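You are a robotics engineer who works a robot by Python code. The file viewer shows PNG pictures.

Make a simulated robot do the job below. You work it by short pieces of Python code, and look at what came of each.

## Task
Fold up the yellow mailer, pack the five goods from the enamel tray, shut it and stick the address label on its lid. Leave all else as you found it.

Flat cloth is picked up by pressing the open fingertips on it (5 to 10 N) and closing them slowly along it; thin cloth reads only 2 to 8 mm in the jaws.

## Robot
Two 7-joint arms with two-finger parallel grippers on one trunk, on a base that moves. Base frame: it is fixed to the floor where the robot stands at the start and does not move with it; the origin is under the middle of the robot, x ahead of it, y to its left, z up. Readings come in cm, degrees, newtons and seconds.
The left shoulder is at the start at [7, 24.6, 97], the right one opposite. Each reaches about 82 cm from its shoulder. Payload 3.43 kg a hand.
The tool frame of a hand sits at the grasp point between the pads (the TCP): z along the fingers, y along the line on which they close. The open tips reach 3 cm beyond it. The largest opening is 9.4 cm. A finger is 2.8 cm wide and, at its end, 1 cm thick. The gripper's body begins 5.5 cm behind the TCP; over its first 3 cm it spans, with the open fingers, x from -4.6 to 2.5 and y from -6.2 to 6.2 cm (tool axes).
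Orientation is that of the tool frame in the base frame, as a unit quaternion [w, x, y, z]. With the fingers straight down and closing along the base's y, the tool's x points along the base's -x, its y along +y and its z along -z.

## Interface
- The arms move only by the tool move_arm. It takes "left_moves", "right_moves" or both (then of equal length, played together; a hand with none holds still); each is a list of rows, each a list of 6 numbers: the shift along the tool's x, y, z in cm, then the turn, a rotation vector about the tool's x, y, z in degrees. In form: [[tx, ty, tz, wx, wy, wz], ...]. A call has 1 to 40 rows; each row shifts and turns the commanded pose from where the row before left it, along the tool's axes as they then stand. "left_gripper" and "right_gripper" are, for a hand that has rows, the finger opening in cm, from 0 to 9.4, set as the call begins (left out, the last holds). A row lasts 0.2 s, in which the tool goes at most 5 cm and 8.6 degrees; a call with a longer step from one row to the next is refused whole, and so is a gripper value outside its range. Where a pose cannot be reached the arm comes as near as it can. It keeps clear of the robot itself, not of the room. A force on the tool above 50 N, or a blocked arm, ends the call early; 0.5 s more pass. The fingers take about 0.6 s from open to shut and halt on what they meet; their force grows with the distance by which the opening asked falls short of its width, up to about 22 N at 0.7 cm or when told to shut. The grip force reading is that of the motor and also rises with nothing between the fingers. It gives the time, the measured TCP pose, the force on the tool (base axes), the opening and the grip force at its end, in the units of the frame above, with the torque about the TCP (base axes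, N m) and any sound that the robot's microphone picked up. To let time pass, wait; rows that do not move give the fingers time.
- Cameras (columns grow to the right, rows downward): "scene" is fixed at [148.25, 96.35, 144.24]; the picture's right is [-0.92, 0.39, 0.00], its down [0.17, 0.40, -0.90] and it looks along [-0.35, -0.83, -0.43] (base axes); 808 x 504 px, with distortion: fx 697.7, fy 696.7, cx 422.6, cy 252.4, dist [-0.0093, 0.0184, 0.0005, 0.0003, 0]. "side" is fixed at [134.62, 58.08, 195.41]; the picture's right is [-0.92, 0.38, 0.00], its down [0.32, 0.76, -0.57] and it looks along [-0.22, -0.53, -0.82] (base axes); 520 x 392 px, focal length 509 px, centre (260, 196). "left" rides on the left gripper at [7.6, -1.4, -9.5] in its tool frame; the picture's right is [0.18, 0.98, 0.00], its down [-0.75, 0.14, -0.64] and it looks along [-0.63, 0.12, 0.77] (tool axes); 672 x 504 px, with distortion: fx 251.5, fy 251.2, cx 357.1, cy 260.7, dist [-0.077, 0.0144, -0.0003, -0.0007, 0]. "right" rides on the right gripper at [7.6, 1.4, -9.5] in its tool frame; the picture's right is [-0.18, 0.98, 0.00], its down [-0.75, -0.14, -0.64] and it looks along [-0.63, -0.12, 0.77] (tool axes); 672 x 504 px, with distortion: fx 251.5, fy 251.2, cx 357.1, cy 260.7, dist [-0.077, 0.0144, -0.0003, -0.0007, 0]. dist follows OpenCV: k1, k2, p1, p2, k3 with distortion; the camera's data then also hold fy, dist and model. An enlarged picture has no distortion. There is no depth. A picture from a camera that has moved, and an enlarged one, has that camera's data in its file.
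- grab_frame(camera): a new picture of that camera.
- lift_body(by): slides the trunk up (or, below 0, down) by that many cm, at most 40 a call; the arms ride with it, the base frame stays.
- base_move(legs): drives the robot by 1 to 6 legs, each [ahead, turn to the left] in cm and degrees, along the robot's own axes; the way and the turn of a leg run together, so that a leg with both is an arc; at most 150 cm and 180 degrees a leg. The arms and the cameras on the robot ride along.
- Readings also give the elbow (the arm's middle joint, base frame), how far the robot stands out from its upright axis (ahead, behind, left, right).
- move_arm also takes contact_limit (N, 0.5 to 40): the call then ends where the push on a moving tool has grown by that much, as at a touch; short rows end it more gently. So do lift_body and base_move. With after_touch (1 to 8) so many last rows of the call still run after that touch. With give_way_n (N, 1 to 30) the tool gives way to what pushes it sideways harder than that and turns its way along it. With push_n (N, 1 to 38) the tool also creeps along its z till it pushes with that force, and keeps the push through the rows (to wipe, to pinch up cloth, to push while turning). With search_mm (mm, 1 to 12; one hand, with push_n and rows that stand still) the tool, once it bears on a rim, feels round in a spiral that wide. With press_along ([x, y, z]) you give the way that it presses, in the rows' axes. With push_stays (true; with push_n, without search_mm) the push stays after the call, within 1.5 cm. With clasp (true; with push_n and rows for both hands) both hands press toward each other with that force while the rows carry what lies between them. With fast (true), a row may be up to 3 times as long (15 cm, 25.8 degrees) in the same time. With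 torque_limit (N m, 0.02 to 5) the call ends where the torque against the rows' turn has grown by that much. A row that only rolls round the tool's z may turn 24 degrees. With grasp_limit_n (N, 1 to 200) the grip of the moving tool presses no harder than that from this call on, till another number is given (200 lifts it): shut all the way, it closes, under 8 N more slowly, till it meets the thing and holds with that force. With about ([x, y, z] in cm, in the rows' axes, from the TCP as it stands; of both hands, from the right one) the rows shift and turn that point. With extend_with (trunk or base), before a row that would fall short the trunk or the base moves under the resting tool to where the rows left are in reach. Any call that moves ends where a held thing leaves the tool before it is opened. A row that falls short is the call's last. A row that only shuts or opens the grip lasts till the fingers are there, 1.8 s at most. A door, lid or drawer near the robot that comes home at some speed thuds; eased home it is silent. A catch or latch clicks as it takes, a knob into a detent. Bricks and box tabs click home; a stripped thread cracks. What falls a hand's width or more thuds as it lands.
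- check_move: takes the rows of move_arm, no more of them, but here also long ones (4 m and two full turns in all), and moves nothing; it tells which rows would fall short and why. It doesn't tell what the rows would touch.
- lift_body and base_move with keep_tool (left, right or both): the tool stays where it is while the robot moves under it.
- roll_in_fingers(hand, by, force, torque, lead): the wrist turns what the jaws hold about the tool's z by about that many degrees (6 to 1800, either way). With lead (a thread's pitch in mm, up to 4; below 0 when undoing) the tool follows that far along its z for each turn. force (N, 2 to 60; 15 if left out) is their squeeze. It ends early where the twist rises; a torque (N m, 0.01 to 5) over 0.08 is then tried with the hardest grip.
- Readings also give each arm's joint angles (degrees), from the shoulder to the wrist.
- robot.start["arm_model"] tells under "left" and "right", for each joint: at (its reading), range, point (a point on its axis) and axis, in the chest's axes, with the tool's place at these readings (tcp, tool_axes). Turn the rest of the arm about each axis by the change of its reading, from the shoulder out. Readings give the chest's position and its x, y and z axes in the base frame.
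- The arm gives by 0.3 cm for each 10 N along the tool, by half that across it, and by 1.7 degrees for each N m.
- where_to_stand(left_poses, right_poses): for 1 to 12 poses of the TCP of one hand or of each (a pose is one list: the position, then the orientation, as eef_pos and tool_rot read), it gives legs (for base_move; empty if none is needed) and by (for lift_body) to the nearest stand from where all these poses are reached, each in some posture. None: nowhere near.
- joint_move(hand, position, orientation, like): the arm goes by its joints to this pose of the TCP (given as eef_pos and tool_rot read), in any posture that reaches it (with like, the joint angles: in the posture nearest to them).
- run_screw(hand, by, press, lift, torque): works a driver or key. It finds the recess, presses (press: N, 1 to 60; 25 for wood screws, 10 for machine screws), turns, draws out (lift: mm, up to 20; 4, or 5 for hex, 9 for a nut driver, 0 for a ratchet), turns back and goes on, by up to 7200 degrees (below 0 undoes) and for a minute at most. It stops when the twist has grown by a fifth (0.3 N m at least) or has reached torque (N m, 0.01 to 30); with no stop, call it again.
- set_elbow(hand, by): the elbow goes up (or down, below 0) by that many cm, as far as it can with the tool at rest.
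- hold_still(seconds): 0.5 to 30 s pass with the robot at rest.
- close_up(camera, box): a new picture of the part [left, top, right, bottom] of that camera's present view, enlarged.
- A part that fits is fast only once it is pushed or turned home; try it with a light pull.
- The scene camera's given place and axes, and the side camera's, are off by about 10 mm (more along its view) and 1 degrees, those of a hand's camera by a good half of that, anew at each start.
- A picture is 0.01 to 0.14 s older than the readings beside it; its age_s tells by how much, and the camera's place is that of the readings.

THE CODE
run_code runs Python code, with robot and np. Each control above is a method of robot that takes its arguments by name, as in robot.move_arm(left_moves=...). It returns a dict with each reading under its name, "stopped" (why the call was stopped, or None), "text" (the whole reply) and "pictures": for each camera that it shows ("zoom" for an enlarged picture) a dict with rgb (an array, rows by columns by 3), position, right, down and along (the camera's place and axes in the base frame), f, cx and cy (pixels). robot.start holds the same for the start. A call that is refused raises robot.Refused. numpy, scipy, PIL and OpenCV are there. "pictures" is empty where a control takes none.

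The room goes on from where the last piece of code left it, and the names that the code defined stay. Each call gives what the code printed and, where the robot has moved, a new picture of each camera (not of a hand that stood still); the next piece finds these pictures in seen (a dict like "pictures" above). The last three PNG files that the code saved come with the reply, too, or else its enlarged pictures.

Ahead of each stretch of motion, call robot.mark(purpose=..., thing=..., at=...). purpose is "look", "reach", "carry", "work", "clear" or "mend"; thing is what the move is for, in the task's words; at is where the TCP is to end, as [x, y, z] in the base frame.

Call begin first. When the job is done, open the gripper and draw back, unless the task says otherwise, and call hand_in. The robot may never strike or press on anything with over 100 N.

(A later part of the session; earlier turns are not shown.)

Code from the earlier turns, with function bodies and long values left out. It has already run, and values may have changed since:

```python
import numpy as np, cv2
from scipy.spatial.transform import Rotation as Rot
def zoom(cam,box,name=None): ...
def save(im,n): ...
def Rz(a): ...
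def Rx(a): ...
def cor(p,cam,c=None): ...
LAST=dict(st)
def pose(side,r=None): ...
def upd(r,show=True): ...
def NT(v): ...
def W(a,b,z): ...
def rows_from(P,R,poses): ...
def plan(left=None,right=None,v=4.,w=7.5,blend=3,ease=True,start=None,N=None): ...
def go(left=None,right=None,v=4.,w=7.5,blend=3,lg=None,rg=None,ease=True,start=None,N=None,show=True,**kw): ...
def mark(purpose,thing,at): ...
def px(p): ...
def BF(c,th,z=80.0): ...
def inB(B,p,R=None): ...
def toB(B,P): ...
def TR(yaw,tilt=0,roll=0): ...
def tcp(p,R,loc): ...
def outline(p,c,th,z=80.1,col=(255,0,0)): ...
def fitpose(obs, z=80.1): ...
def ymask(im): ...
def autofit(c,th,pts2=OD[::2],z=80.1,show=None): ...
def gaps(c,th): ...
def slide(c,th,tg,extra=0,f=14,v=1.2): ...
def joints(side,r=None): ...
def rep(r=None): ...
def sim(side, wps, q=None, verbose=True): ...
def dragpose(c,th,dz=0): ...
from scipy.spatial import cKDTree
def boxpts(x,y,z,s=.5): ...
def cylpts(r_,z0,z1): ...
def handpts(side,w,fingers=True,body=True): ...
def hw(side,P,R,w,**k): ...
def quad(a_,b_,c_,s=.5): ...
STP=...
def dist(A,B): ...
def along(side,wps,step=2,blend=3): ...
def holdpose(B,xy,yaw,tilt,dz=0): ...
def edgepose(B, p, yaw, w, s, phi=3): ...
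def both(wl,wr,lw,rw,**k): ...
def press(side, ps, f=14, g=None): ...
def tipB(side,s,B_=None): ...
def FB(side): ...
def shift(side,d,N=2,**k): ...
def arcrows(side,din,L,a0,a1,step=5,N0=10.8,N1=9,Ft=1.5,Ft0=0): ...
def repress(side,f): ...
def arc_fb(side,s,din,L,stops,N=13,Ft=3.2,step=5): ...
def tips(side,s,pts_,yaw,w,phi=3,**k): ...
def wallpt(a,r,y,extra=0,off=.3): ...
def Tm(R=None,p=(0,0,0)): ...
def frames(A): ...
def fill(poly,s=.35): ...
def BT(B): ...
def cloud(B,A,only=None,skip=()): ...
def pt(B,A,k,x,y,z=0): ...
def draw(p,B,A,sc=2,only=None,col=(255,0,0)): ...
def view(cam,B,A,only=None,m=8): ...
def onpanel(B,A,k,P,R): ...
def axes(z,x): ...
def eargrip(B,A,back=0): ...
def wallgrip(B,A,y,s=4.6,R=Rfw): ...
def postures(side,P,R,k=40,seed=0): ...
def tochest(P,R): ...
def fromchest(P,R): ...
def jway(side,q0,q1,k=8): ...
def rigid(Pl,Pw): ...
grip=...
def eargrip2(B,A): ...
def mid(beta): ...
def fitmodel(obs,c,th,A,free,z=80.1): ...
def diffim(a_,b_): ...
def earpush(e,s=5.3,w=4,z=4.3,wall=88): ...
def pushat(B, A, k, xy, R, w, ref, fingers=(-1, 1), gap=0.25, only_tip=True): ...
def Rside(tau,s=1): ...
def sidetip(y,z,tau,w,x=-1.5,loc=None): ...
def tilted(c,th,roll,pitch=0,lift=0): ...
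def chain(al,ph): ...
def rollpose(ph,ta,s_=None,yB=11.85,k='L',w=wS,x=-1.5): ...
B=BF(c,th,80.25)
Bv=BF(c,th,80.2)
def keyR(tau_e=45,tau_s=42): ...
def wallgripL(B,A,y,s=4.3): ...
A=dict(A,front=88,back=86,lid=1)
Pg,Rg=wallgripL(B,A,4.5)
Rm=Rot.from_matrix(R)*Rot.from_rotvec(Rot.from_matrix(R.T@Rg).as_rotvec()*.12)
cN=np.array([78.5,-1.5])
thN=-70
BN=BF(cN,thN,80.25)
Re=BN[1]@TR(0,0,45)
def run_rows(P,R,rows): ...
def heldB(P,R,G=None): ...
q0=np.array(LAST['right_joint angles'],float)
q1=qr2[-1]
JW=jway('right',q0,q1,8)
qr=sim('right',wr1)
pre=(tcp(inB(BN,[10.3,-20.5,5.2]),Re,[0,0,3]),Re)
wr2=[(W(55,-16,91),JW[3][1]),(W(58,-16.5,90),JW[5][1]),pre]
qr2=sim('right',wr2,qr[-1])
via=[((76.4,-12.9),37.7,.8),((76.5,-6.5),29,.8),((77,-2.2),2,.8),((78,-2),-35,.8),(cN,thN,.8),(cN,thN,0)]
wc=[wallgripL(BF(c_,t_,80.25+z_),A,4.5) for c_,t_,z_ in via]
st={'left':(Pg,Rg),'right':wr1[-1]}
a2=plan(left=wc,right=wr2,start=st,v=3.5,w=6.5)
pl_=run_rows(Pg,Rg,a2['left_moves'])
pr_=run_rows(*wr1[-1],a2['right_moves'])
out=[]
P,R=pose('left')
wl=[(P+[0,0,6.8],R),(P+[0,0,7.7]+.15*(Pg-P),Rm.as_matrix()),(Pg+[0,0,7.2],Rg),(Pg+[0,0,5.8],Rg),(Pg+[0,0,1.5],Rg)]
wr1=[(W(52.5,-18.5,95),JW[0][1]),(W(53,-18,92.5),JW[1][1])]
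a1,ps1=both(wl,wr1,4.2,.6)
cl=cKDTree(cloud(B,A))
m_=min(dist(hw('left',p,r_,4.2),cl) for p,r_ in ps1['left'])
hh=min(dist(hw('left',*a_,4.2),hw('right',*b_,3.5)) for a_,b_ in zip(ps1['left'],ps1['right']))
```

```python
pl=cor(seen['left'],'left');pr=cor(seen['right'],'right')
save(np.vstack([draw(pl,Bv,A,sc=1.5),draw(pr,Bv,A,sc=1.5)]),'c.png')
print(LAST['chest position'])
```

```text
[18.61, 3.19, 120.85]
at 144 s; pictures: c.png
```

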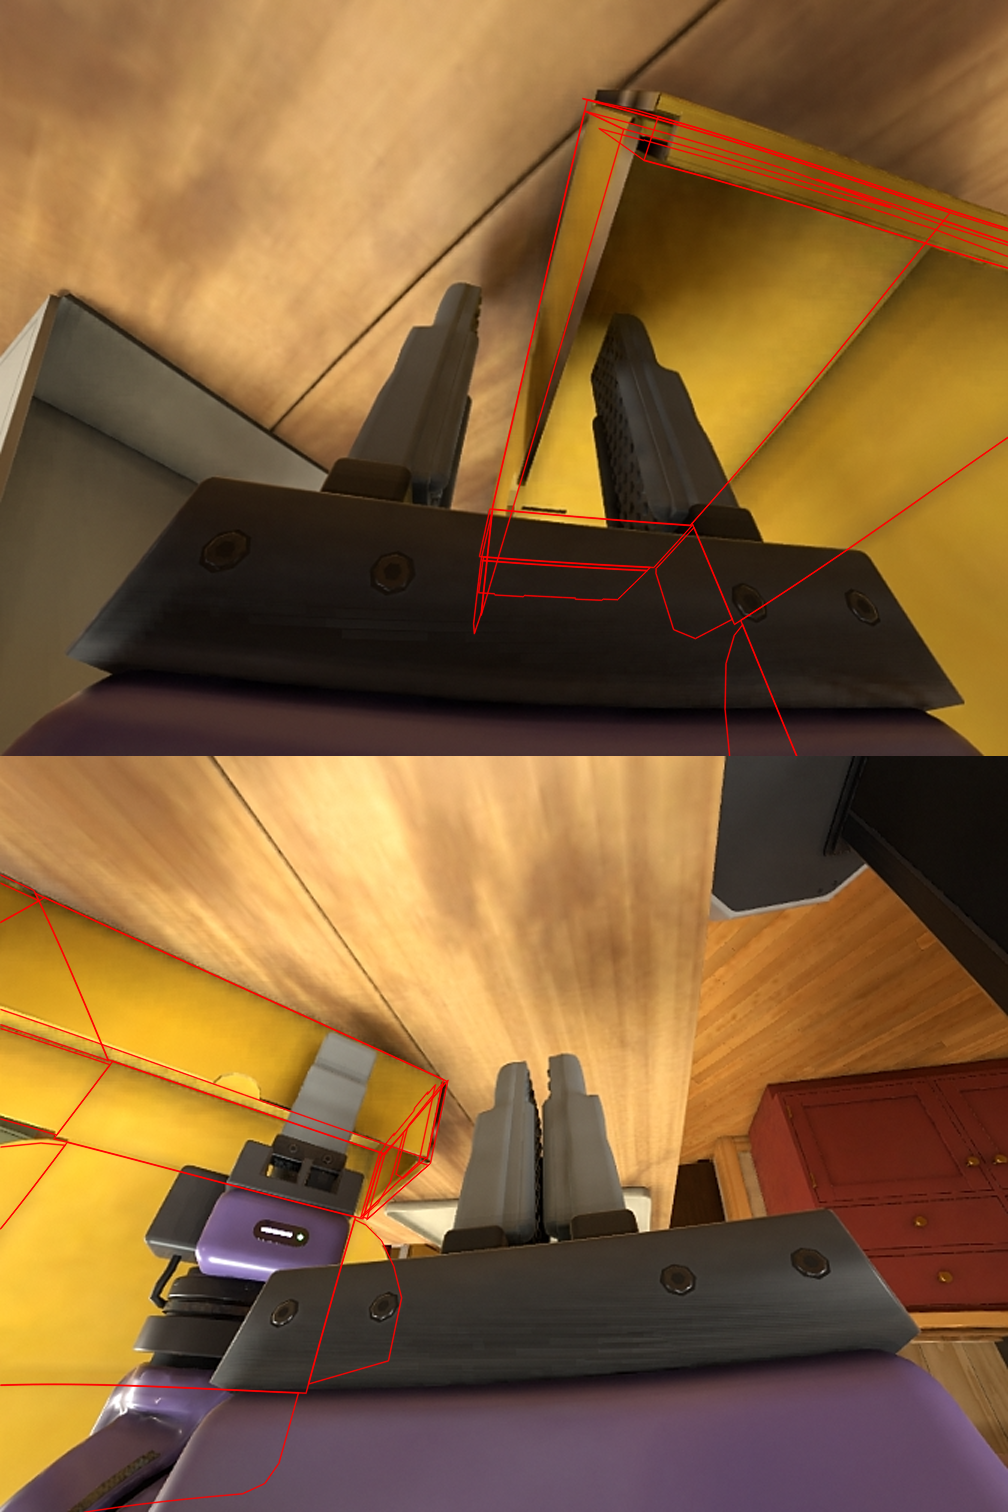

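```python
A=dict(A,front=89.5)
Pg,Rg=wallgripL(B,A,4.5)
go(left=[(Pg,Rg)],lg=2.0,N=2,show=False)
grip('left',0)
P,R=pose('left');GL=(R.T@(B[0]-P),R.T@B[1]);print(toB(B,P))
def holdL(B_,G=None):
    G=GL if G is None else G
    R=B_[1]@G[1].T;return B_[0]-R@G[0],R
wc=[holdL(BF(c_,t_,80.25+z_)) for c_,t_,z_ in via[:-1]]+[holdL(BF(cN,thN,80.25+.15))]
wr2=[(W(55,-16.5,91),JW[3][1]),(W(58,-17,90),JW[5][1]),pre]
if LAST['left_grasp_force']>10 and np.linalg.norm(LAST['left_ft_force'])<8:
    mark('carry','mailer',wc[-1][0])
    go(left=wc,right=wr2,v=3.5,w=6.5,blend=2)
    Bh=heldB(*pose('left'));print(NT(Bh[0]),np.degrees(Rot.from_matrix(BN[1].T@Bh[1]).as_rotvec()))
```

```text
t 145.9 stopped: None
  L NT [ 67.58 -13.84  84.42] F [0.68 0.39 0.4 ] w 0.7 g 22.2 q [82, -10, 67, 58, -63, -80, 39]
  R NT [ 52.95 -18.11  92.41] F [-0.08 -0.5  -0.5 ] w 0.65 g 0.1 q [143, 15, 12, 140, 0, 2, -89]
  ! left_mean force: [-0.21, 0.22, 0.28]
  ! right_mean force: [-0.15, 0.15, -0.18]
[-7.53  4.64  4.17]
t 151.6 stopped: None
  L NT [80.37  7.08 84.78] F [0.4  0.81 0.4 ] w 0.7 g 22.6 q [78, 14, 80, 51, -66, -86, -96]
  R NT [ 60.77 -18.97  87.64] F [ 0.17  0.47 -0.5 ] w 0.65 g 0.1 q [86, 61, 53, 134, -11, 61, -15]
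  ! heard: click, click
[78.61 -1.62 80.66] [ 0.03 -0.4   0.07]
at 152 s; pictures: scene, right, left, side
```

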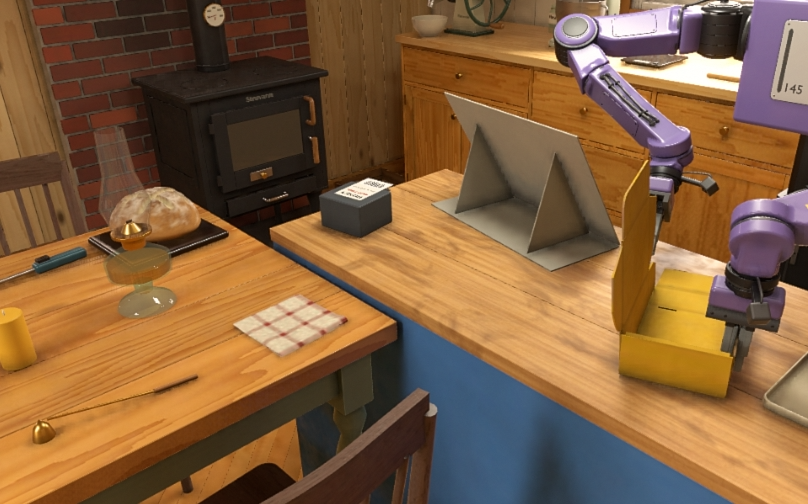

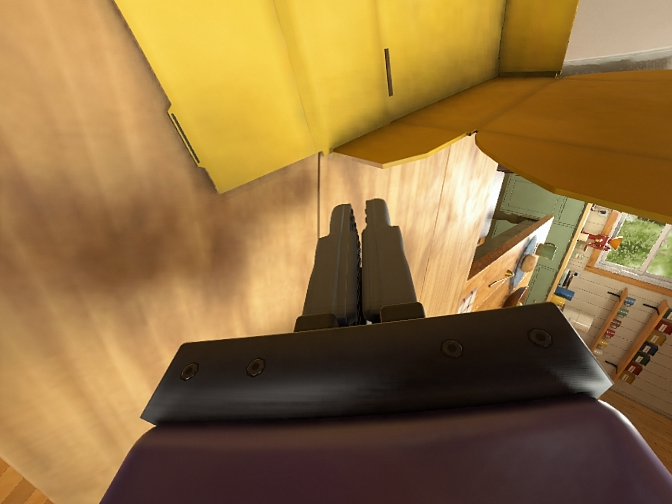

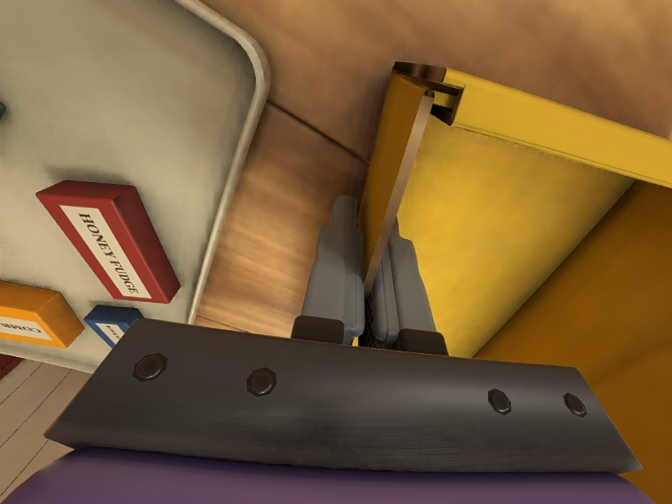

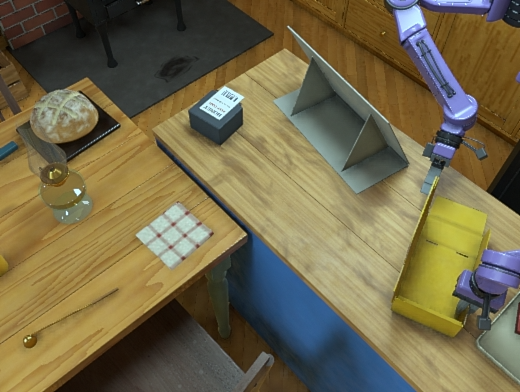

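```python
Bh=heldB(*pose('left'))
pl=cor(seen['left'],'left');pr=cor(seen['right'],'right')
z1=cor(zoom('left',[372,20,672,245]),'left');z2=cor(zoom('right',[400,0,672,204]),'right')
save(np.vstack([draw(z1,BN,A,sc=1.5,only=['base','sL','s1L','s2L']),draw(z2,BN,A,sc=1.5,only=['base','sL','s1L','s2L'])]),'a.png')
v1=view('side',BN,A);v2=view('scene',BN,A)
save(draw(v1,BN,A,sc=2),'b.png');save(draw(v2,BN,A,sc=1.5),'c.png')
print(LAST['text'])
```

```text
time: 151.6
left_eef_pos: [73.1, 34.14, 84.78]
left_tool_rot: [0.008, 0.939, 0.344, 0.0]
left_ft_force: [0.1, 0.9, 0.4]
left_wrist_torque: [-0.21, 0.03, 0.06]
left_gripper_width: 0.7
left_grasp_force: 22.6
left_joint angles: [78.1, 13.5, 79.8, 51.1, -65.5, -85.7, -96.2]
left_elbow: [41.83, 41.99, 113.83]
right_eef_pos: [63.59, 2.96, 87.64]
right_tool_rot: [0.16, 0.392, 0.836, 0.349]
right_ft_force: [0.0, 0.5, -0.5]
right_wrist_torque: [-0.03, 0.01, -0.01]
right_gripper_width: 0.65
right_grasp_force: 0.1
right_joint angles: [86.2, 60.8, 52.7, 134.2, -10.8, 60.7, -14.8]
right_elbow: [56.91, -34.86, 117.32]
left joints allow a turn about the tool's z of: [70.0, -280.0]
right joints allow a turn about the tool's z of: [240.0, -240.0]
trunk travel left (down, up): [-78.8, 5.2]
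robot x, y, heading: [19.01, 3.12, 19.7]
stands out: [71.3, 27.2, 35.8, 56.0]
chest position: [18.54, 3.21, 120.22]
chest axes: [[0.9404, 0.3401, -0.0001], [-0.3401, 0.9404, 0.0001], [0.0001, -0.0001, 1.0]]
heard: click, click
stops so far: 1
at 152 s; pictures: a.png, b.png, c.png
```

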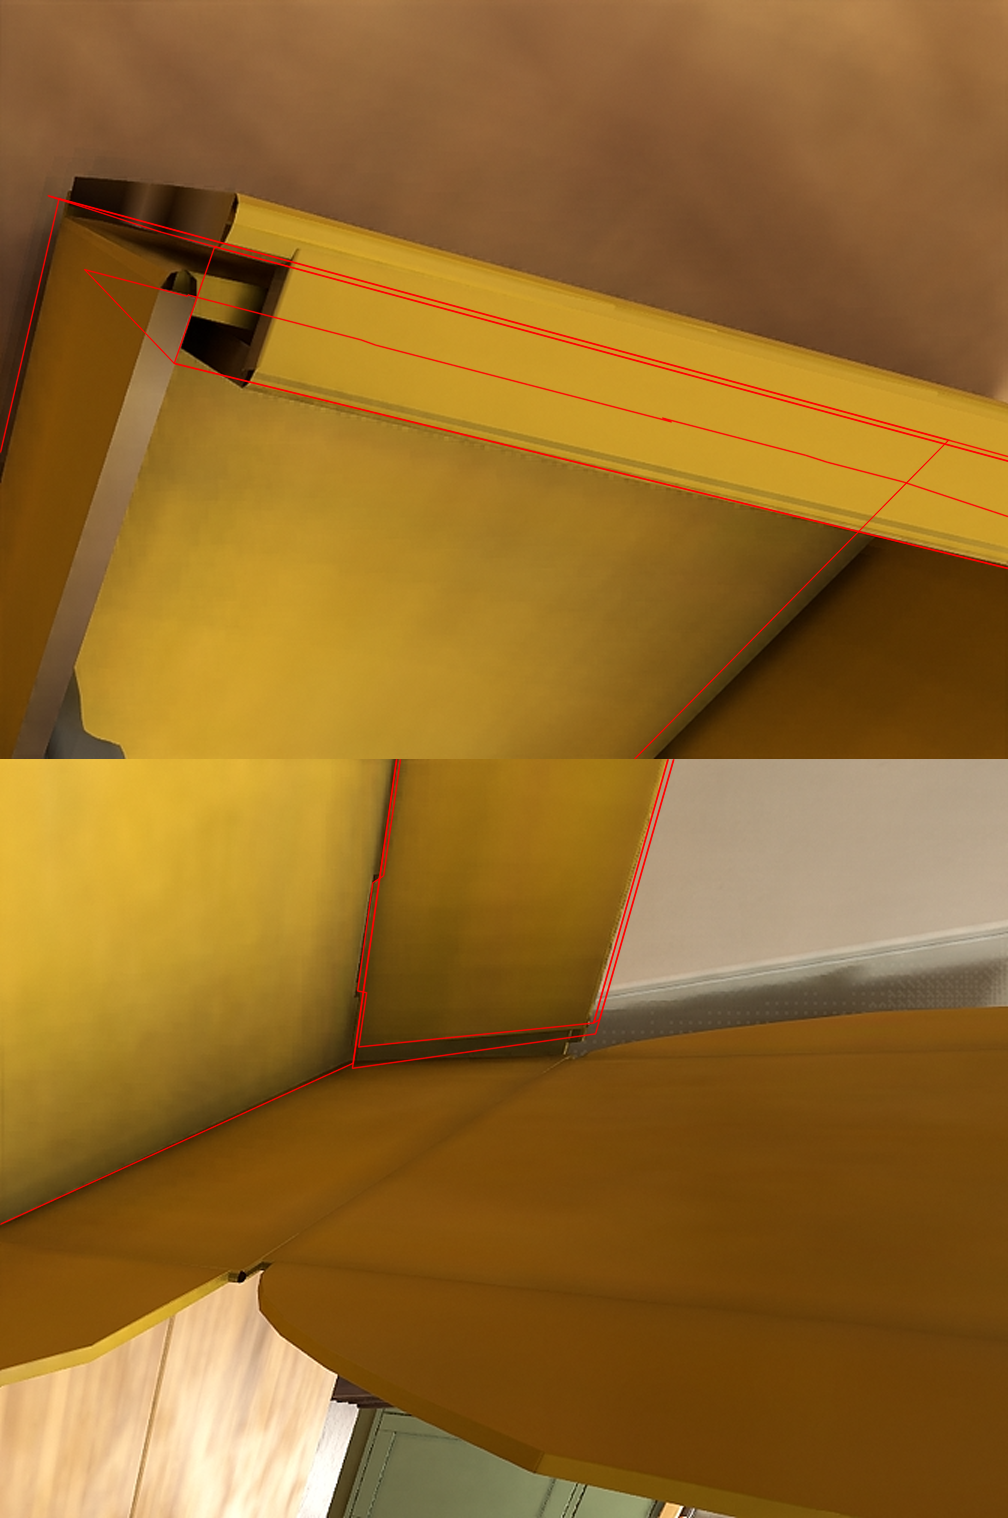

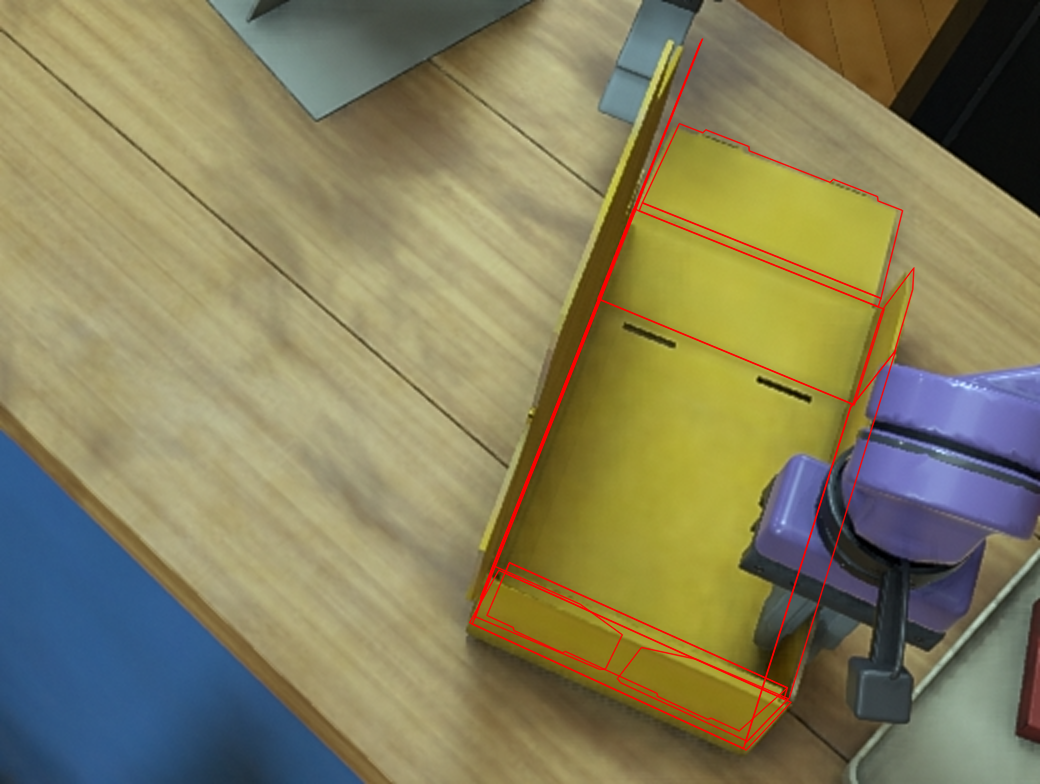

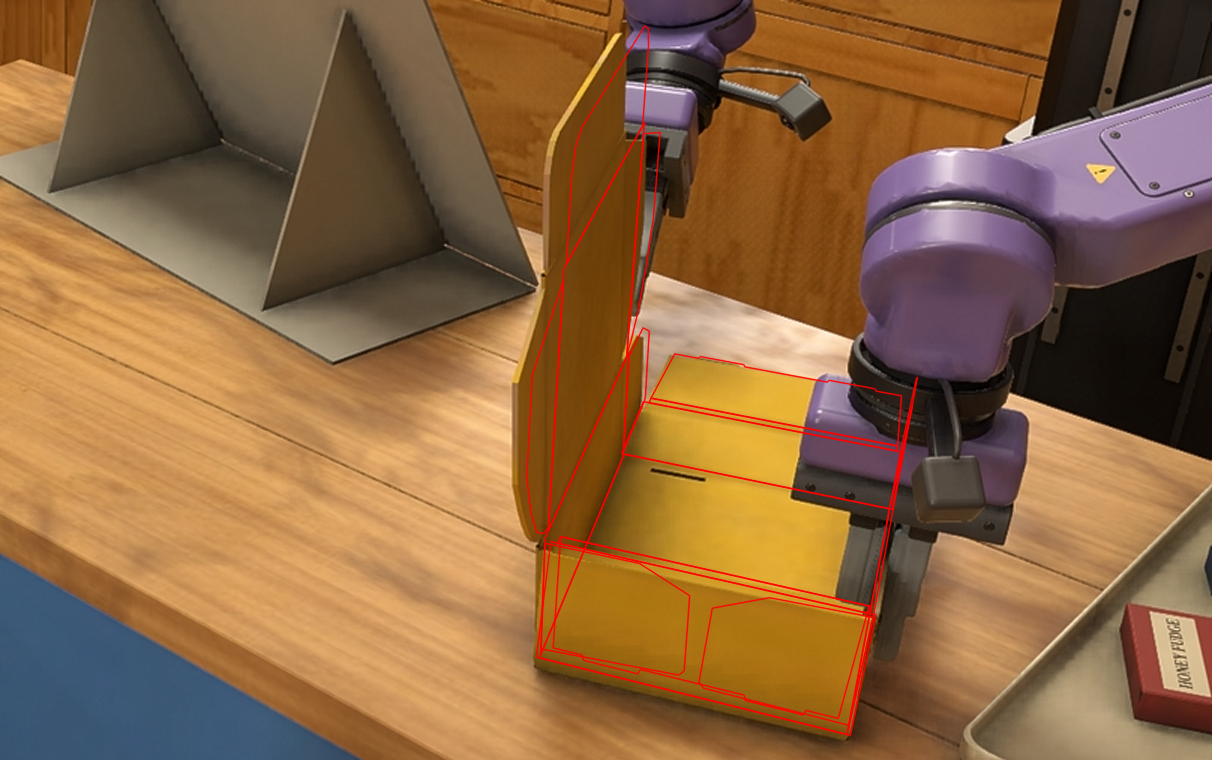

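```python
c=np.array([78.55,-1.55]);th=-70.;B=BF(c,th,80.25);Bv=BF(c,th,80.2);A=dict(A,back=84,lid=.5)
Re=B[1]@TR(0,0,45)
def earway(k,es,Re=Re,s=4.9):
    sx=1 if k[1]=='B' else -1
    return [pushat(B,dict(A,**{k:e}),k,(sx*4.3,-s),Re,.6,(0,1.2,3)) for e in es]
es=[-8,15,35,55,75,95,115,133]
wb=earway('eBR',es);wf=earway('eFR',es)
PL,RL=pose('left');HL=cKDTree(hw('left',PL,RL,.7))
for k,ws in(('eBR',wb),('eFR',wf)):
    for e,(p,r_) in zip(es,ws):
        A_=dict(A,**{k:max(e,0)});
        if k=='eFR':A_['eBR']=90
        h=hw('right',p,r_,.6);d={j:round(dist(h,cloud(B,A_,only=[j])),1) for j in('eBR','eFR','dR','lid','back','front','sR','base')}
        print(k,e,toB(B,p).round(1),d,'L %.1f'%dist(h,HL))
print(toB(B,pose('right')[0]))
_=sim('right',wb[::3]+wf[::3])
```

```text
eBR -8 [ 10.2 -18.6   5.3] {'eBR': 0.7, 'eFR': 12.3, 'dR': 3.0, 'lid': 6.0, 'back': 4.6, 'front': 16.0, 'sR': 2.7, 'base': 6.1} L 22.2
eBR 15 [  8.1 -19.1   5.5] {'eBR': 0.2, 'eFR': 11.5, 'dR': 3.4, 'lid': 6.3, 'back': 5.1, 'front': 15.1, 'sR': 2.6, 'base': 6.5} L 21.2
eBR 35 [  6.2 -18.8   5.7] {'eBR': 0.1, 'eFR': 10.6, 'dR': 3.1, 'lid': 6.0, 'back': 4.8, 'front': 13.2, 'sR': 2.8, 'base': 6.4} L 19.8
eBR 55 [  4.5 -17.6   5.9] {'eBR': 0.1, 'eFR': 9.5, 'dR': 2.9, 'lid': 5.4, 'back': 4.2, 'front': 11.2, 'sR': 3.0, 'base': 5.7} L 18.0
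eBR 75 [  3.3 -15.8   6. ] {'eBR': 0.1, 'eFR': 8.4, 'dR': 3.0, 'lid': 4.8, 'back': 3.7, 'front': 9.6, 'sR': 3.1, 'base': 4.5} L 15.9
eBR 95 [  3.  -13.9   6.1] {'eBR': 0.1, 'eFR': 7.4, 'dR': 1.7, 'lid': 4.3, 'back': 3.6, 'front': 9.1, 'sR': 3.1, 'base': 3.4} L 14.2
eBR 115 [  3.1 -12.7   6.1] {'eBR': 0.2, 'eFR': 6.9, 'dR': 1.0, 'lid': 3.7, 'back': 3.3, 'front': 9.1, 'sR': 3.1, 'base': 3.1} L 13.3
eBR 133 [  3.5 -11.5   6. ] {'eBR': 0.1, 'eFR': 6.6, 'dR': 0.5, 'lid': 3.3, 'back': 2.9, 'front': 8.4, 'sR': 3.2, 'base': 3.1} L 12.8
eFR -8 [-10.  -18.6   5.6] {'eBR': 10.3, 'eFR': 1.0, 'dR': 15.2, 'lid': 17.7, 'back': 17.0, 'front': 4.6, 'sR': 2.8, 'base': 6.2} L 16.6
eFR 15 [ -7.7 -19.1   5.6] {'eBR': 8.6, 'eFR': 0.2, 'dR': 13.4, 'lid': 15.9, 'back': 15.1, 'front': 5.1, 'sR': 2.6, 'base': 6.5} L 17.2
eFR 35 [ -5.8 -18.8   5.6] {'eBR': 6.9, 'eFR': 0.2, 'dR': 11.5, 'lid': 14.0, 'back': 13.2, 'front': 4.8, 'sR': 2.6, 'base': 6.3} L 16.9
eFR 55 [ -4.  -17.6   5.6] {'eBR': 4.9, 'eFR': 0.1, 'dR': 9.5, 'lid': 12.0, 'back': 11.1, 'front': 4.2, 'sR': 2.7, 'base': 5.5} L 15.8
eFR 75 [ -2.9 -15.8   5.6] {'eBR': 2.8, 'eFR': 0.2, 'dR': 7.6, 'lid': 10.3, 'back': 9.5, 'front': 3.7, 'sR': 2.7, 'base': 4.2} L 14.2
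eFR 95 [ -2.5 -13.9   5.6] {'eBR': 1.9, 'eFR': 0.2, 'dR': 6.7, 'lid': 9.1, 'back': 9.0, 'front': 3.6, 'sR': 2.7, 'base': 3.0} L 12.5
eFR 115 [ -2.6 -12.7   5.6] {'eBR': 1.8, 'eFR': 0.2, 'dR': 6.6, 'lid': 8.3, 'back': 8.6, 'front': 3.4, 'sR': 2.7, 'base': 2.7} L 11.4
eFR 133 [ -3.  -11.5   5.6] {'eBR': 2.3, 'eFR': 0.2, 'dR': 7.0, 'lid': 8.0, 'back': 8.3, 'front': 3.0, 'sR': 2.8, 'base': 2.7} L 10.4
[ 10.29 -22.67   7.39]
  sim r [84, 53, 55, 125, -8, 58, -13] err 0.0 elbow [ 44. -50. 117.] wrist [ 52. -22.  99.]
  sim r [83, 42, 58, 124, -8, 68, -12] err 0.0 elbow [ 48. -46. 116.] wrist [ 51. -16. 100.]
  sim r [83, 35, 61, 115, 0, 64, -13] err 0.0 elbow [ 50. -43. 116.] wrist [ 55. -13. 100.]
  sim r [79, 14, 61, 117, -9, 89, -10] err 0.0 elbow [ 53. -33. 113.] wrist [45. -3. 99.]
  sim r [81, 25, 59, 120, -9, 81, -10] err 0.0 elbow [ 52. -38. 114.] wrist [48. -8. 99.]
  sim r [81, 25, 63, 112, -2, 72, -12] err 0.0 elbow [ 52. -38. 114.] wrist [53. -8. 99.]
at 152 s; pictures: none, as the robot has not moved
```

```python
def earway(k,es,yaws=None,s=4.9):
    sx=1 if k[1]=='B' else -1;yaws=[0]*len(es) if yaws is None else yaws
    return [pushat(B,dict(A,**{k:e}),k,(sx*4.3,-s),B[1]@Rz(y_)@TR(0,0,45),.6,(0,1.2,3)) for e,y_ in zip(es,yaws)]
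wb=earway('eBR',es,[0,0,0,-2,-5,-8,-10,-12]);wf=earway('eFR',es,[0,0,0,2,5,8,10,12])
PL,RL=pose('left')
mark('work','mailer right back ear',wb[-1][0])
go(left=[(PL+[0,0,-.4],RL)],right=wb,v=2.2,blend=.5)
print(FB('right').round(1),toB(B,pose('right')[0]).round(2),toB(B,wb[-1][0]).round(2))
over=[(inB(B,[2,-16,6.3]),B[1]@Rz(-7)@TR(0,0,45)),(inB(B,[-2,-21.8,6.8]),Re),(inB(B,[-10.4,-22.6,6.6]),Re)]
cl=cKDTree(cloud(B,dict(A,eBR=90),skip=['eBR']))
print([round(dist(hw('right',p,r_,.6),cl),1) for p,r_ in along('right',over+wf[:1],1.5,1.5)])
```

```text
t 154.0 stopped: None
  L NT [80.38  7.05 84.33] F [2.17 0.7  1.7 ] w 0.7 g 21.9 q [78, 13, 80, 50, -66, -85, -97]
  R NT [69.01 -8.12 86.49] F [-1.17 -1.17  0.2 ] w 0.58 g 0.2 q [81, 29, 64, 110, -1, 77, -10]
[ 0.7 -1.5  0.2] [  2.92 -11.21   6.24] [  3.01 -11.27   5.99]
[2.1, 2.9, 3.4, 3.4, 3.5, 3.6, 3.7, 3.8, 2.8, 1.5, 1.2, 1.3, 1.5, 1.3, 1.2, 1.0]
at 154 s; pictures: scene, right, left, side
```

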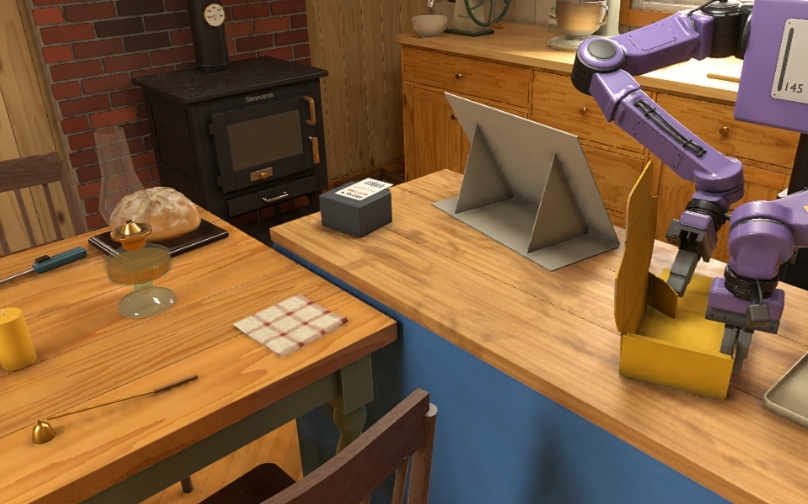

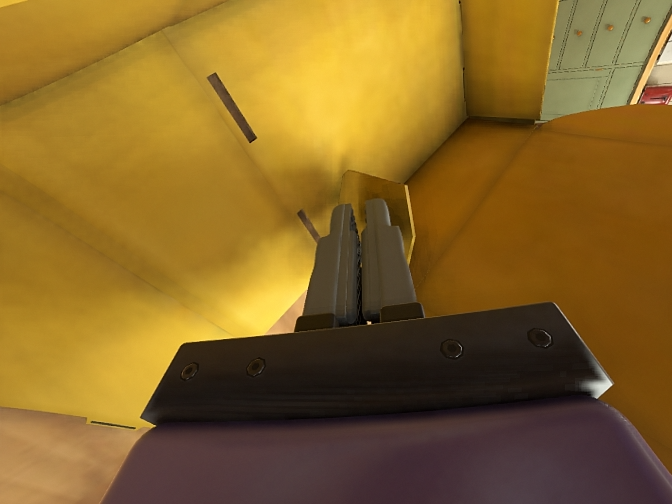

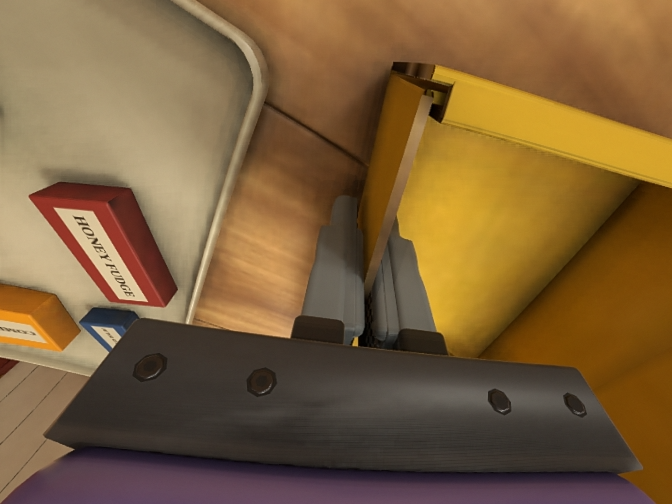

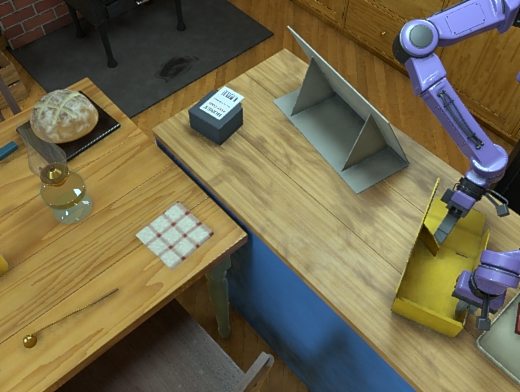

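```python
pr=cor(seen['right'],'right')
save(draw(pr,Bv,dict(A,eBR=133),sc=2),'a.png')
mark('work','mailer right front ear',wf[-1][0])
go(right=over+wf,v=2.8,blend=.8)
print(FB('right').round(1),toB(B,pose('right')[0]).round(2),toB(B,wf[-1][0]).round(2))
pr=cor(robot.grab_frame(camera='right')['pictures']['right'],'right')
save(draw(pr,Bv,dict(A,eBR=90,eFR=133),sc=2),'b.png')
v1=view('side',Bv,A);save(draw(v1,Bv,dict(A,eBR=90,eFR=133),sc=2,only=['eBR','eFR','base']),'c.png')
```

```text
t 157.9 stopped: None
  L NT [80.39  7.08 84.33] F [2.85 0.24 2.7 ] w 0.7 g 21.9 q [78, 13, 80, 50, -66, -85, -96]
  R NT [67.16 -2.73 85.81] F [-1.66 -0.46 -0.1 ] w 0.58 g 0.0 q [81, 28, 63, 109, 3, 56, -18]
[-0.1 -1.7 -0.1] [ -2.79 -11.11   5.56] [ -2.57 -11.27   5.61]
at 158 s; pictures: scene, right, side, a.png, b.png, c.png
```

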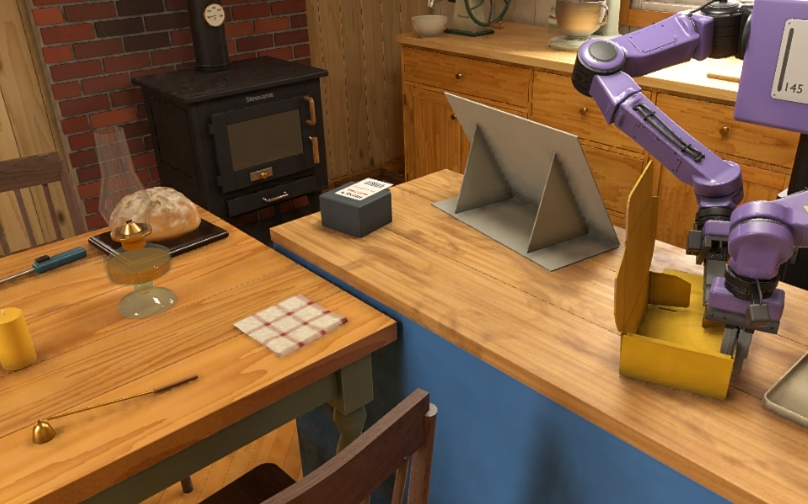

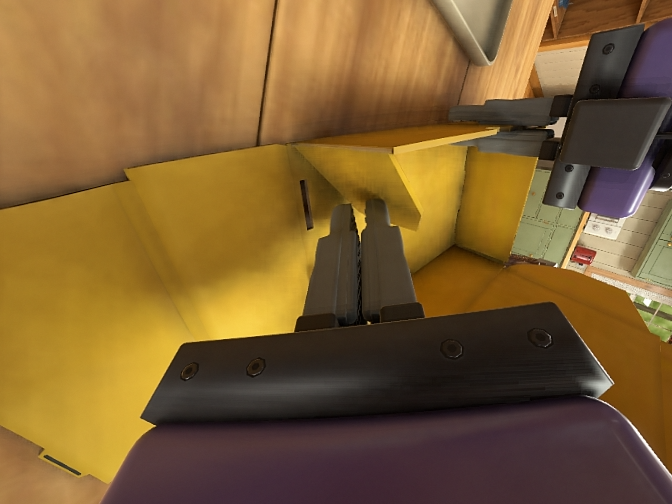

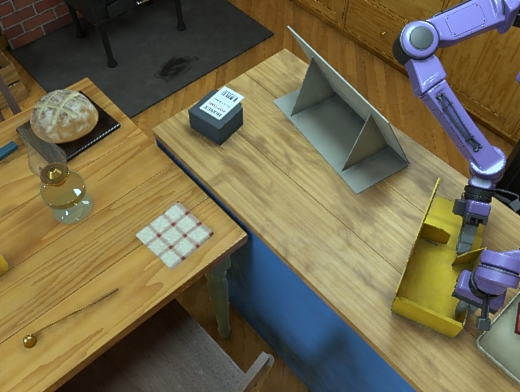

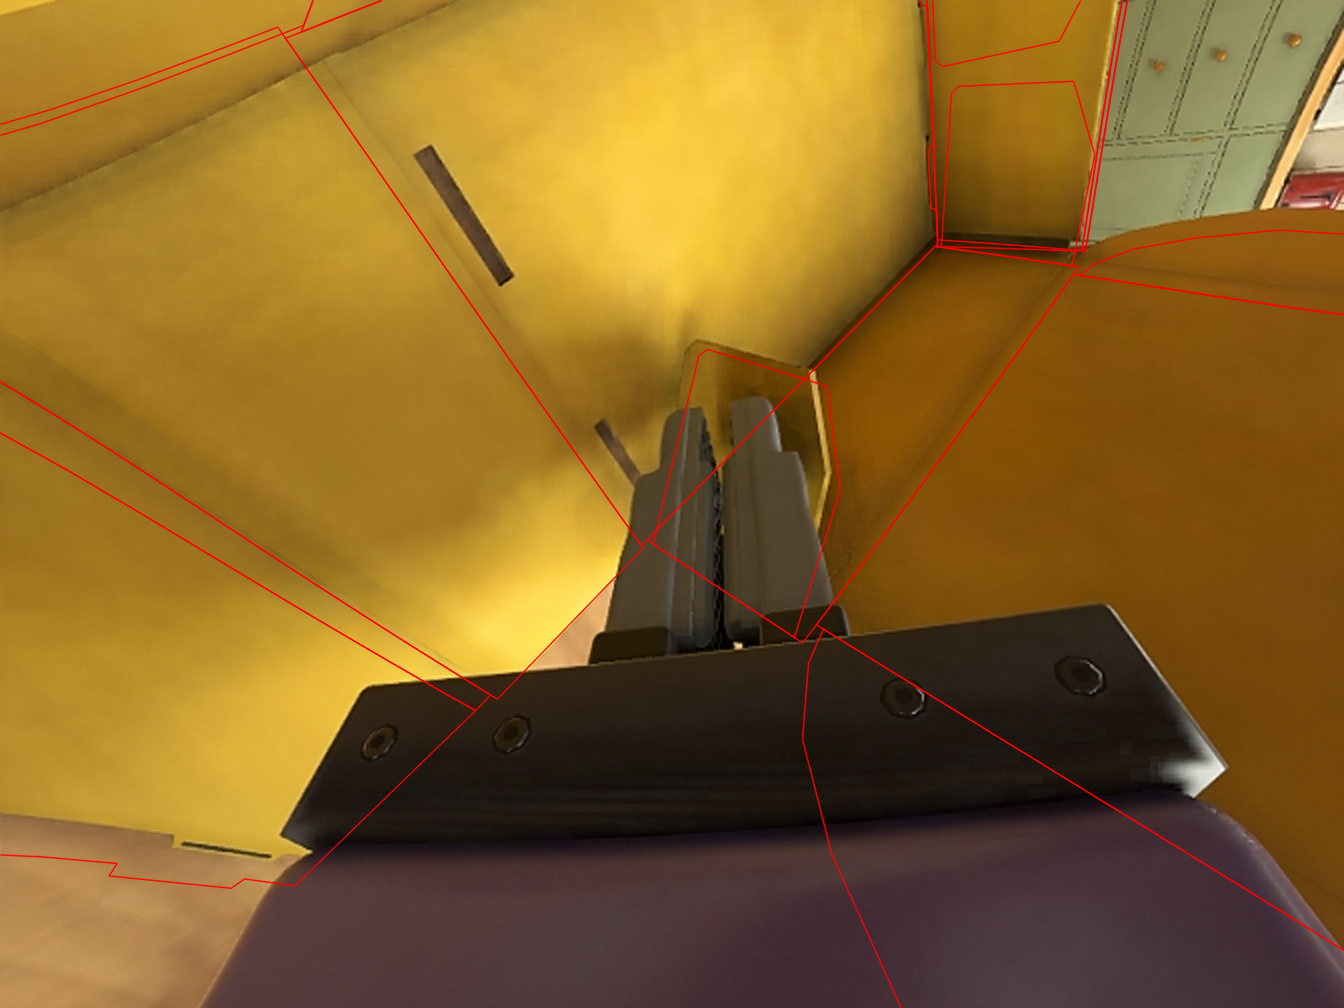

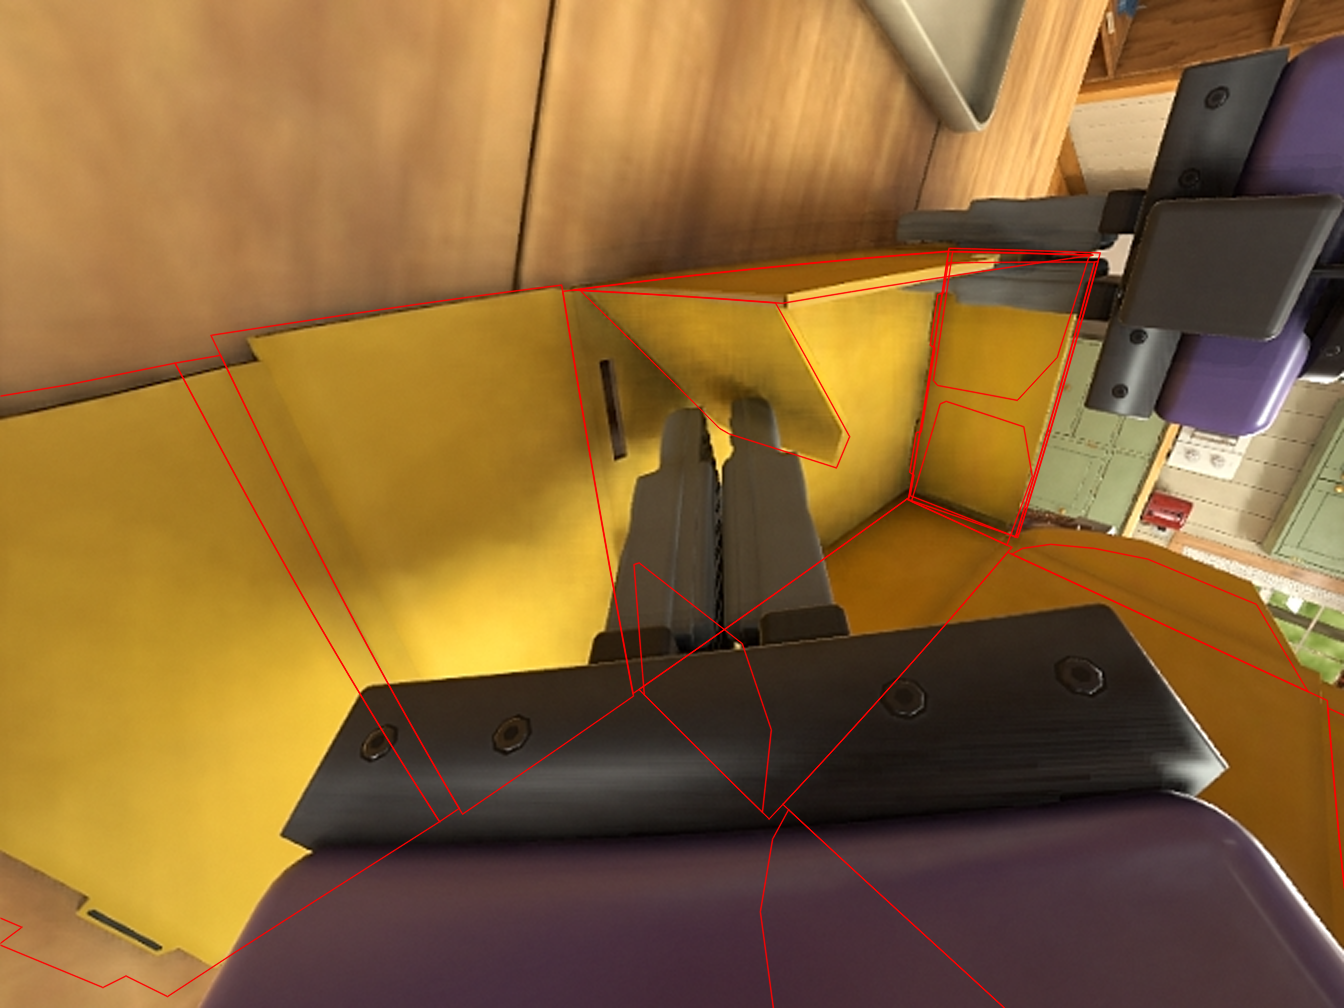

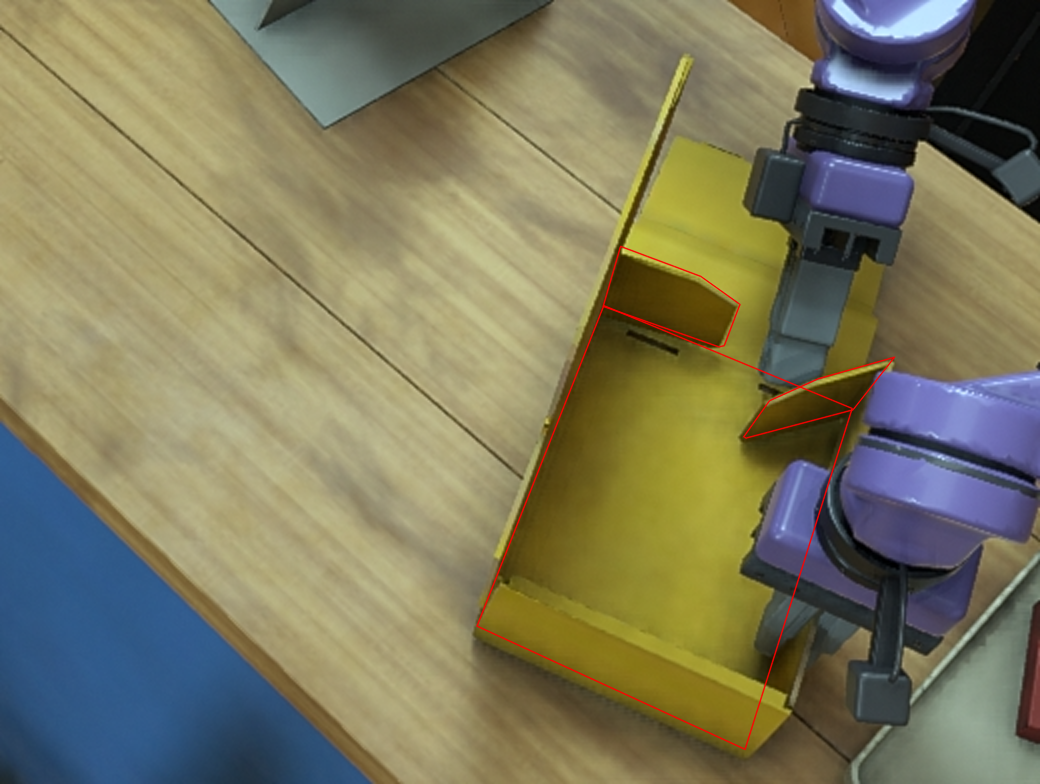

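```python
from scipy.interpolate import PchipInterpolator
def keys(side,K,start=None):
    # K: list of (row, P, R); smooth poses for rows 1..last
    P0,R0=pose(side) if start is None else start
    ks=[0]+[k[0] for k in K];Ps=np.array([P0]+[k[1] for k in K]);Rs=[R0]+[k[2] for k in K]
    Rm_=Rs[len(Rs)//2];rv=np.array([Rot.from_matrix(Rm_.T@r_).as_rotvec() for r_ in Rs])
    u=np.arange(1,ks[-1]+1);f=PchipInterpolator(ks,np.c_[Ps,rv])(u)
    return [(x[:3],Rm_@Rot.from_rotvec(x[3:]).as_matrix()) for x in f]
def play(left=None,right=None,lg=None,rg=None,dry=False,show=True,**kw):
    a={};Nn=max(len(x) for x in(left,right) if x)
    for s,ps in(('left',left),('right',right)):
        if ps: a[s+'_moves']=rows_from(*pose(s),list(ps)+[ps[-1]]*(Nn-len(ps)))
    mx={s:(round(max(np.linalg.norm(r[:3]) for r in v),1),round(max(np.linalg.norm(r[3:]) for r in v),1)) for s,v in a.items()}
    if dry: print(Nn,mx,robot.check_move(**a)['text']);return
    if lg is not None:a['left_gripper']=lg
    if rg is not None:a['right_gripper']=rg
    return upd(robot.move_arm(**a,**kw),show)
c=c+.2*np.array([np.cos(np.radians(20)),np.sin(np.radians(20))]);B=BF(c,th,80.25);Bv=BF(c,th,80.2);A=dict(A,eBR=90,eFR=90)
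PL,RL=pose('left');GL=(RL.T@(B[0]-PL),RL.T@B[1]);PL0,RL0=PL,RL
def rolled(a,y=11.3):
    T=BT(B)@Tm(Rx(-a),(0,y,0))@Tm(p=(0,-y,0));return T[:3,3],T[:3,:3]
def rside(y,z,tau,w=.6,x=-1.5,loc=None):
    R=Rside(tau,-1);return tcp(inB(B,[x,y,z]),R,[0,-(w/2+.9),3] if loc is None else loc),R
print(toB(B,pt(rolled(7.5),A,'s2R',0,-7)))
Rk=keys('right',[(3,inB(B,[-2,-18,6.8]),Re),(6,*rside(-26.5,4.2,45)),(8,*rside(-29.3,2.2,45)),(9,*rside(-29.4,1.1,45)),(10,*rside(-28.8,.9,45)),(13,*rside(-24.4,.9,45))])
Lk=keys('left',[(6,PL,RL),(8,*holdL(rolled(4))),(10,*holdL(rolled(7.5)))])
play(Lk,Rk,dry=True)
Lk2=Lk+[Lk[-1]]*3
print([round(dist(hw('right',*r_,.6),cloud(heldB(*l_),A,only=['sR','s1R','s2R'])),1) for l_,r_ in zip(Lk2,Rk)])
def chainR(al,ph): return dict(A,sR=al,s1R=ph/2,s2R=ph/2)
als=[20,32,45,58,70,80,90];tas=np.linspace(45,30,len(als))
wraise=[pushat(B,chainR(a_,22),'s2R',(-1.5,-3.7),Rside(t_,-1),.6,(0,1.2,3)) for a_,t_ in zip(als,tas)]
_=sim('right',[Rk[5],Rk[8],Rk[-1]]+wraise)
for a_,(p,r_) in zip(als,wraise): print(a_,toB(B,p).round(1),round(dist(hw('right',p,r_,.6),cloud(B,chainR(a_,22))),1),round(dist(hw('right',p,r_,.6),cloud(B,A,only=['dR'])),1))
```

```text
[  0.   -25.68   4.87]
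13 {'left_moves': (np.float64(0.3), np.float64(2.5)), 'right_moves': (np.float64(3.7), np.float64(5.8))} every row is in reach
[3.1, 3.6, 3.9, 4.0, 4.2, 4.3, 3.5, 2.2, 2.0, 2.4, 1.7, 0.4, 0.1]
  sim r [80, 37, 52, 139, -25, 93, -11] err 0.0 elbow [ 49. -43. 114.] wrist [ 39. -14. 101.]
  sim r [76, 35, 47, 138, -34, 96, -9] err 0.0 elbow [ 49. -43. 112.] wrist [ 37. -15.  98.]
  sim r [77, 34, 52, 131, -24, 87, -8] err 0.0 elbow [ 49. -42. 113.] wrist [ 41. -13.  98.]
  sim r [80, 35, 55, 133, -19, 87, -11] err 0.0 elbow [ 50. -43. 114.] wrist [ 43. -13. 100.]
  sim r [83, 36, 59, 134, -10, 85, -14] err 0.0 elbow [ 50. -43. 116.] wrist [ 44. -12. 103.]
  sim r [86, 36, 63, 132, 0, 83, -18] err 0.0 elbow [ 50. -43. 117.] wrist [ 47. -11. 105.]
  sim r [88, 35, 66, 129, 10, 81, -22] err 0.0 elbow [ 51. -42. 118.] wrist [ 50. -10. 107.]
  sim r [89, 33, 69, 124, 18, 79, -26] err 0.0 elbow [ 51. -41. 119.] wrist [ 52.  -9. 109.]
  sim r [90, 31, 71, 119, 25, 77, -30] err 0.0 elbow [ 52. -41. 119.] wrist [ 55.  -9. 109.]
  sim r [90, 29, 73, 113, 31, 76, -35] err 0.0 elbow [ 52. -39. 119.] wrist [ 57.  -8. 110.]
20 [ -1.5 -24.4   6.3] 0.1 11.9
32 [ -1.5 -23.    8.4] 0.1 10.7
45 [ -1.5 -21.2  10.4] 0.1 9.3
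58 [ -1.5 -18.9  11.8] 0.1 7.7
70 [ -1.5 -16.6  12.7] 0.1 6.5
80 [ -1.5 -14.6  13.1] 0.1 6.2
90 [ -1.5 -12.6  13.2] 0.1 6.1
at 158 s; pictures: scene, side
```

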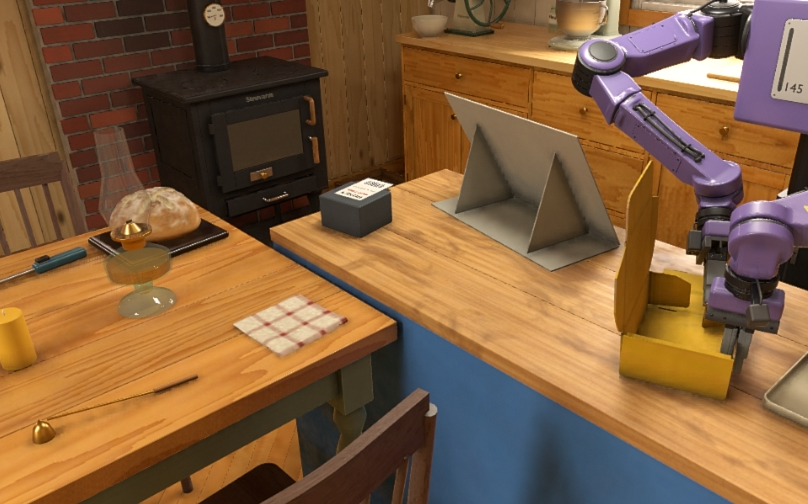

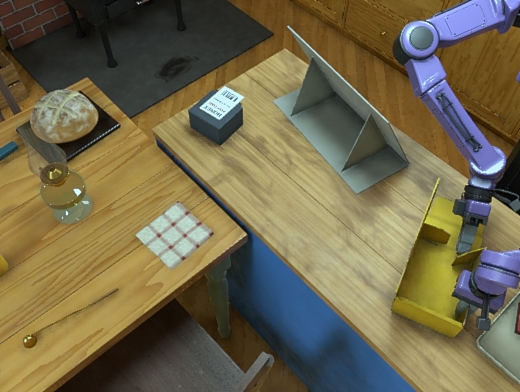

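```python
mark('reach','mailer right side flap',Rk[9][0])
play(Lk,Rk[:10])
Bh=heldB(*pose('left'))
print(tipB('right',-1).round(2))
pr=cor(robot.grab_frame(camera='right')['pictures']['right'],'right')
save(draw(pr,Bh,A,sc=2),'b.png')
v1=view('side',Bv,A,m=20);save(draw(v1,Bh,A,sc=2,only=['eBR','eFR','base','s2R']),'c.png')
```

```text
t 160.5 stopped: None
  L NT [80.92  7.21 85.21] F [0.08 0.5  2.4 ] w 0.7 g 21.9 q [77, 7, 83, 36, -57, -94, -103]
  R NT [ 49.77 -10.55  84.14] F [0.18 0.79 0.5 ] w 0.66 g 0.0 q [76, 35, 46, 137, -33, 95, -7]
[ -1.38 -28.43   1.53]
at 161 s; pictures: scene, right, left, side, b.png, c.png
```

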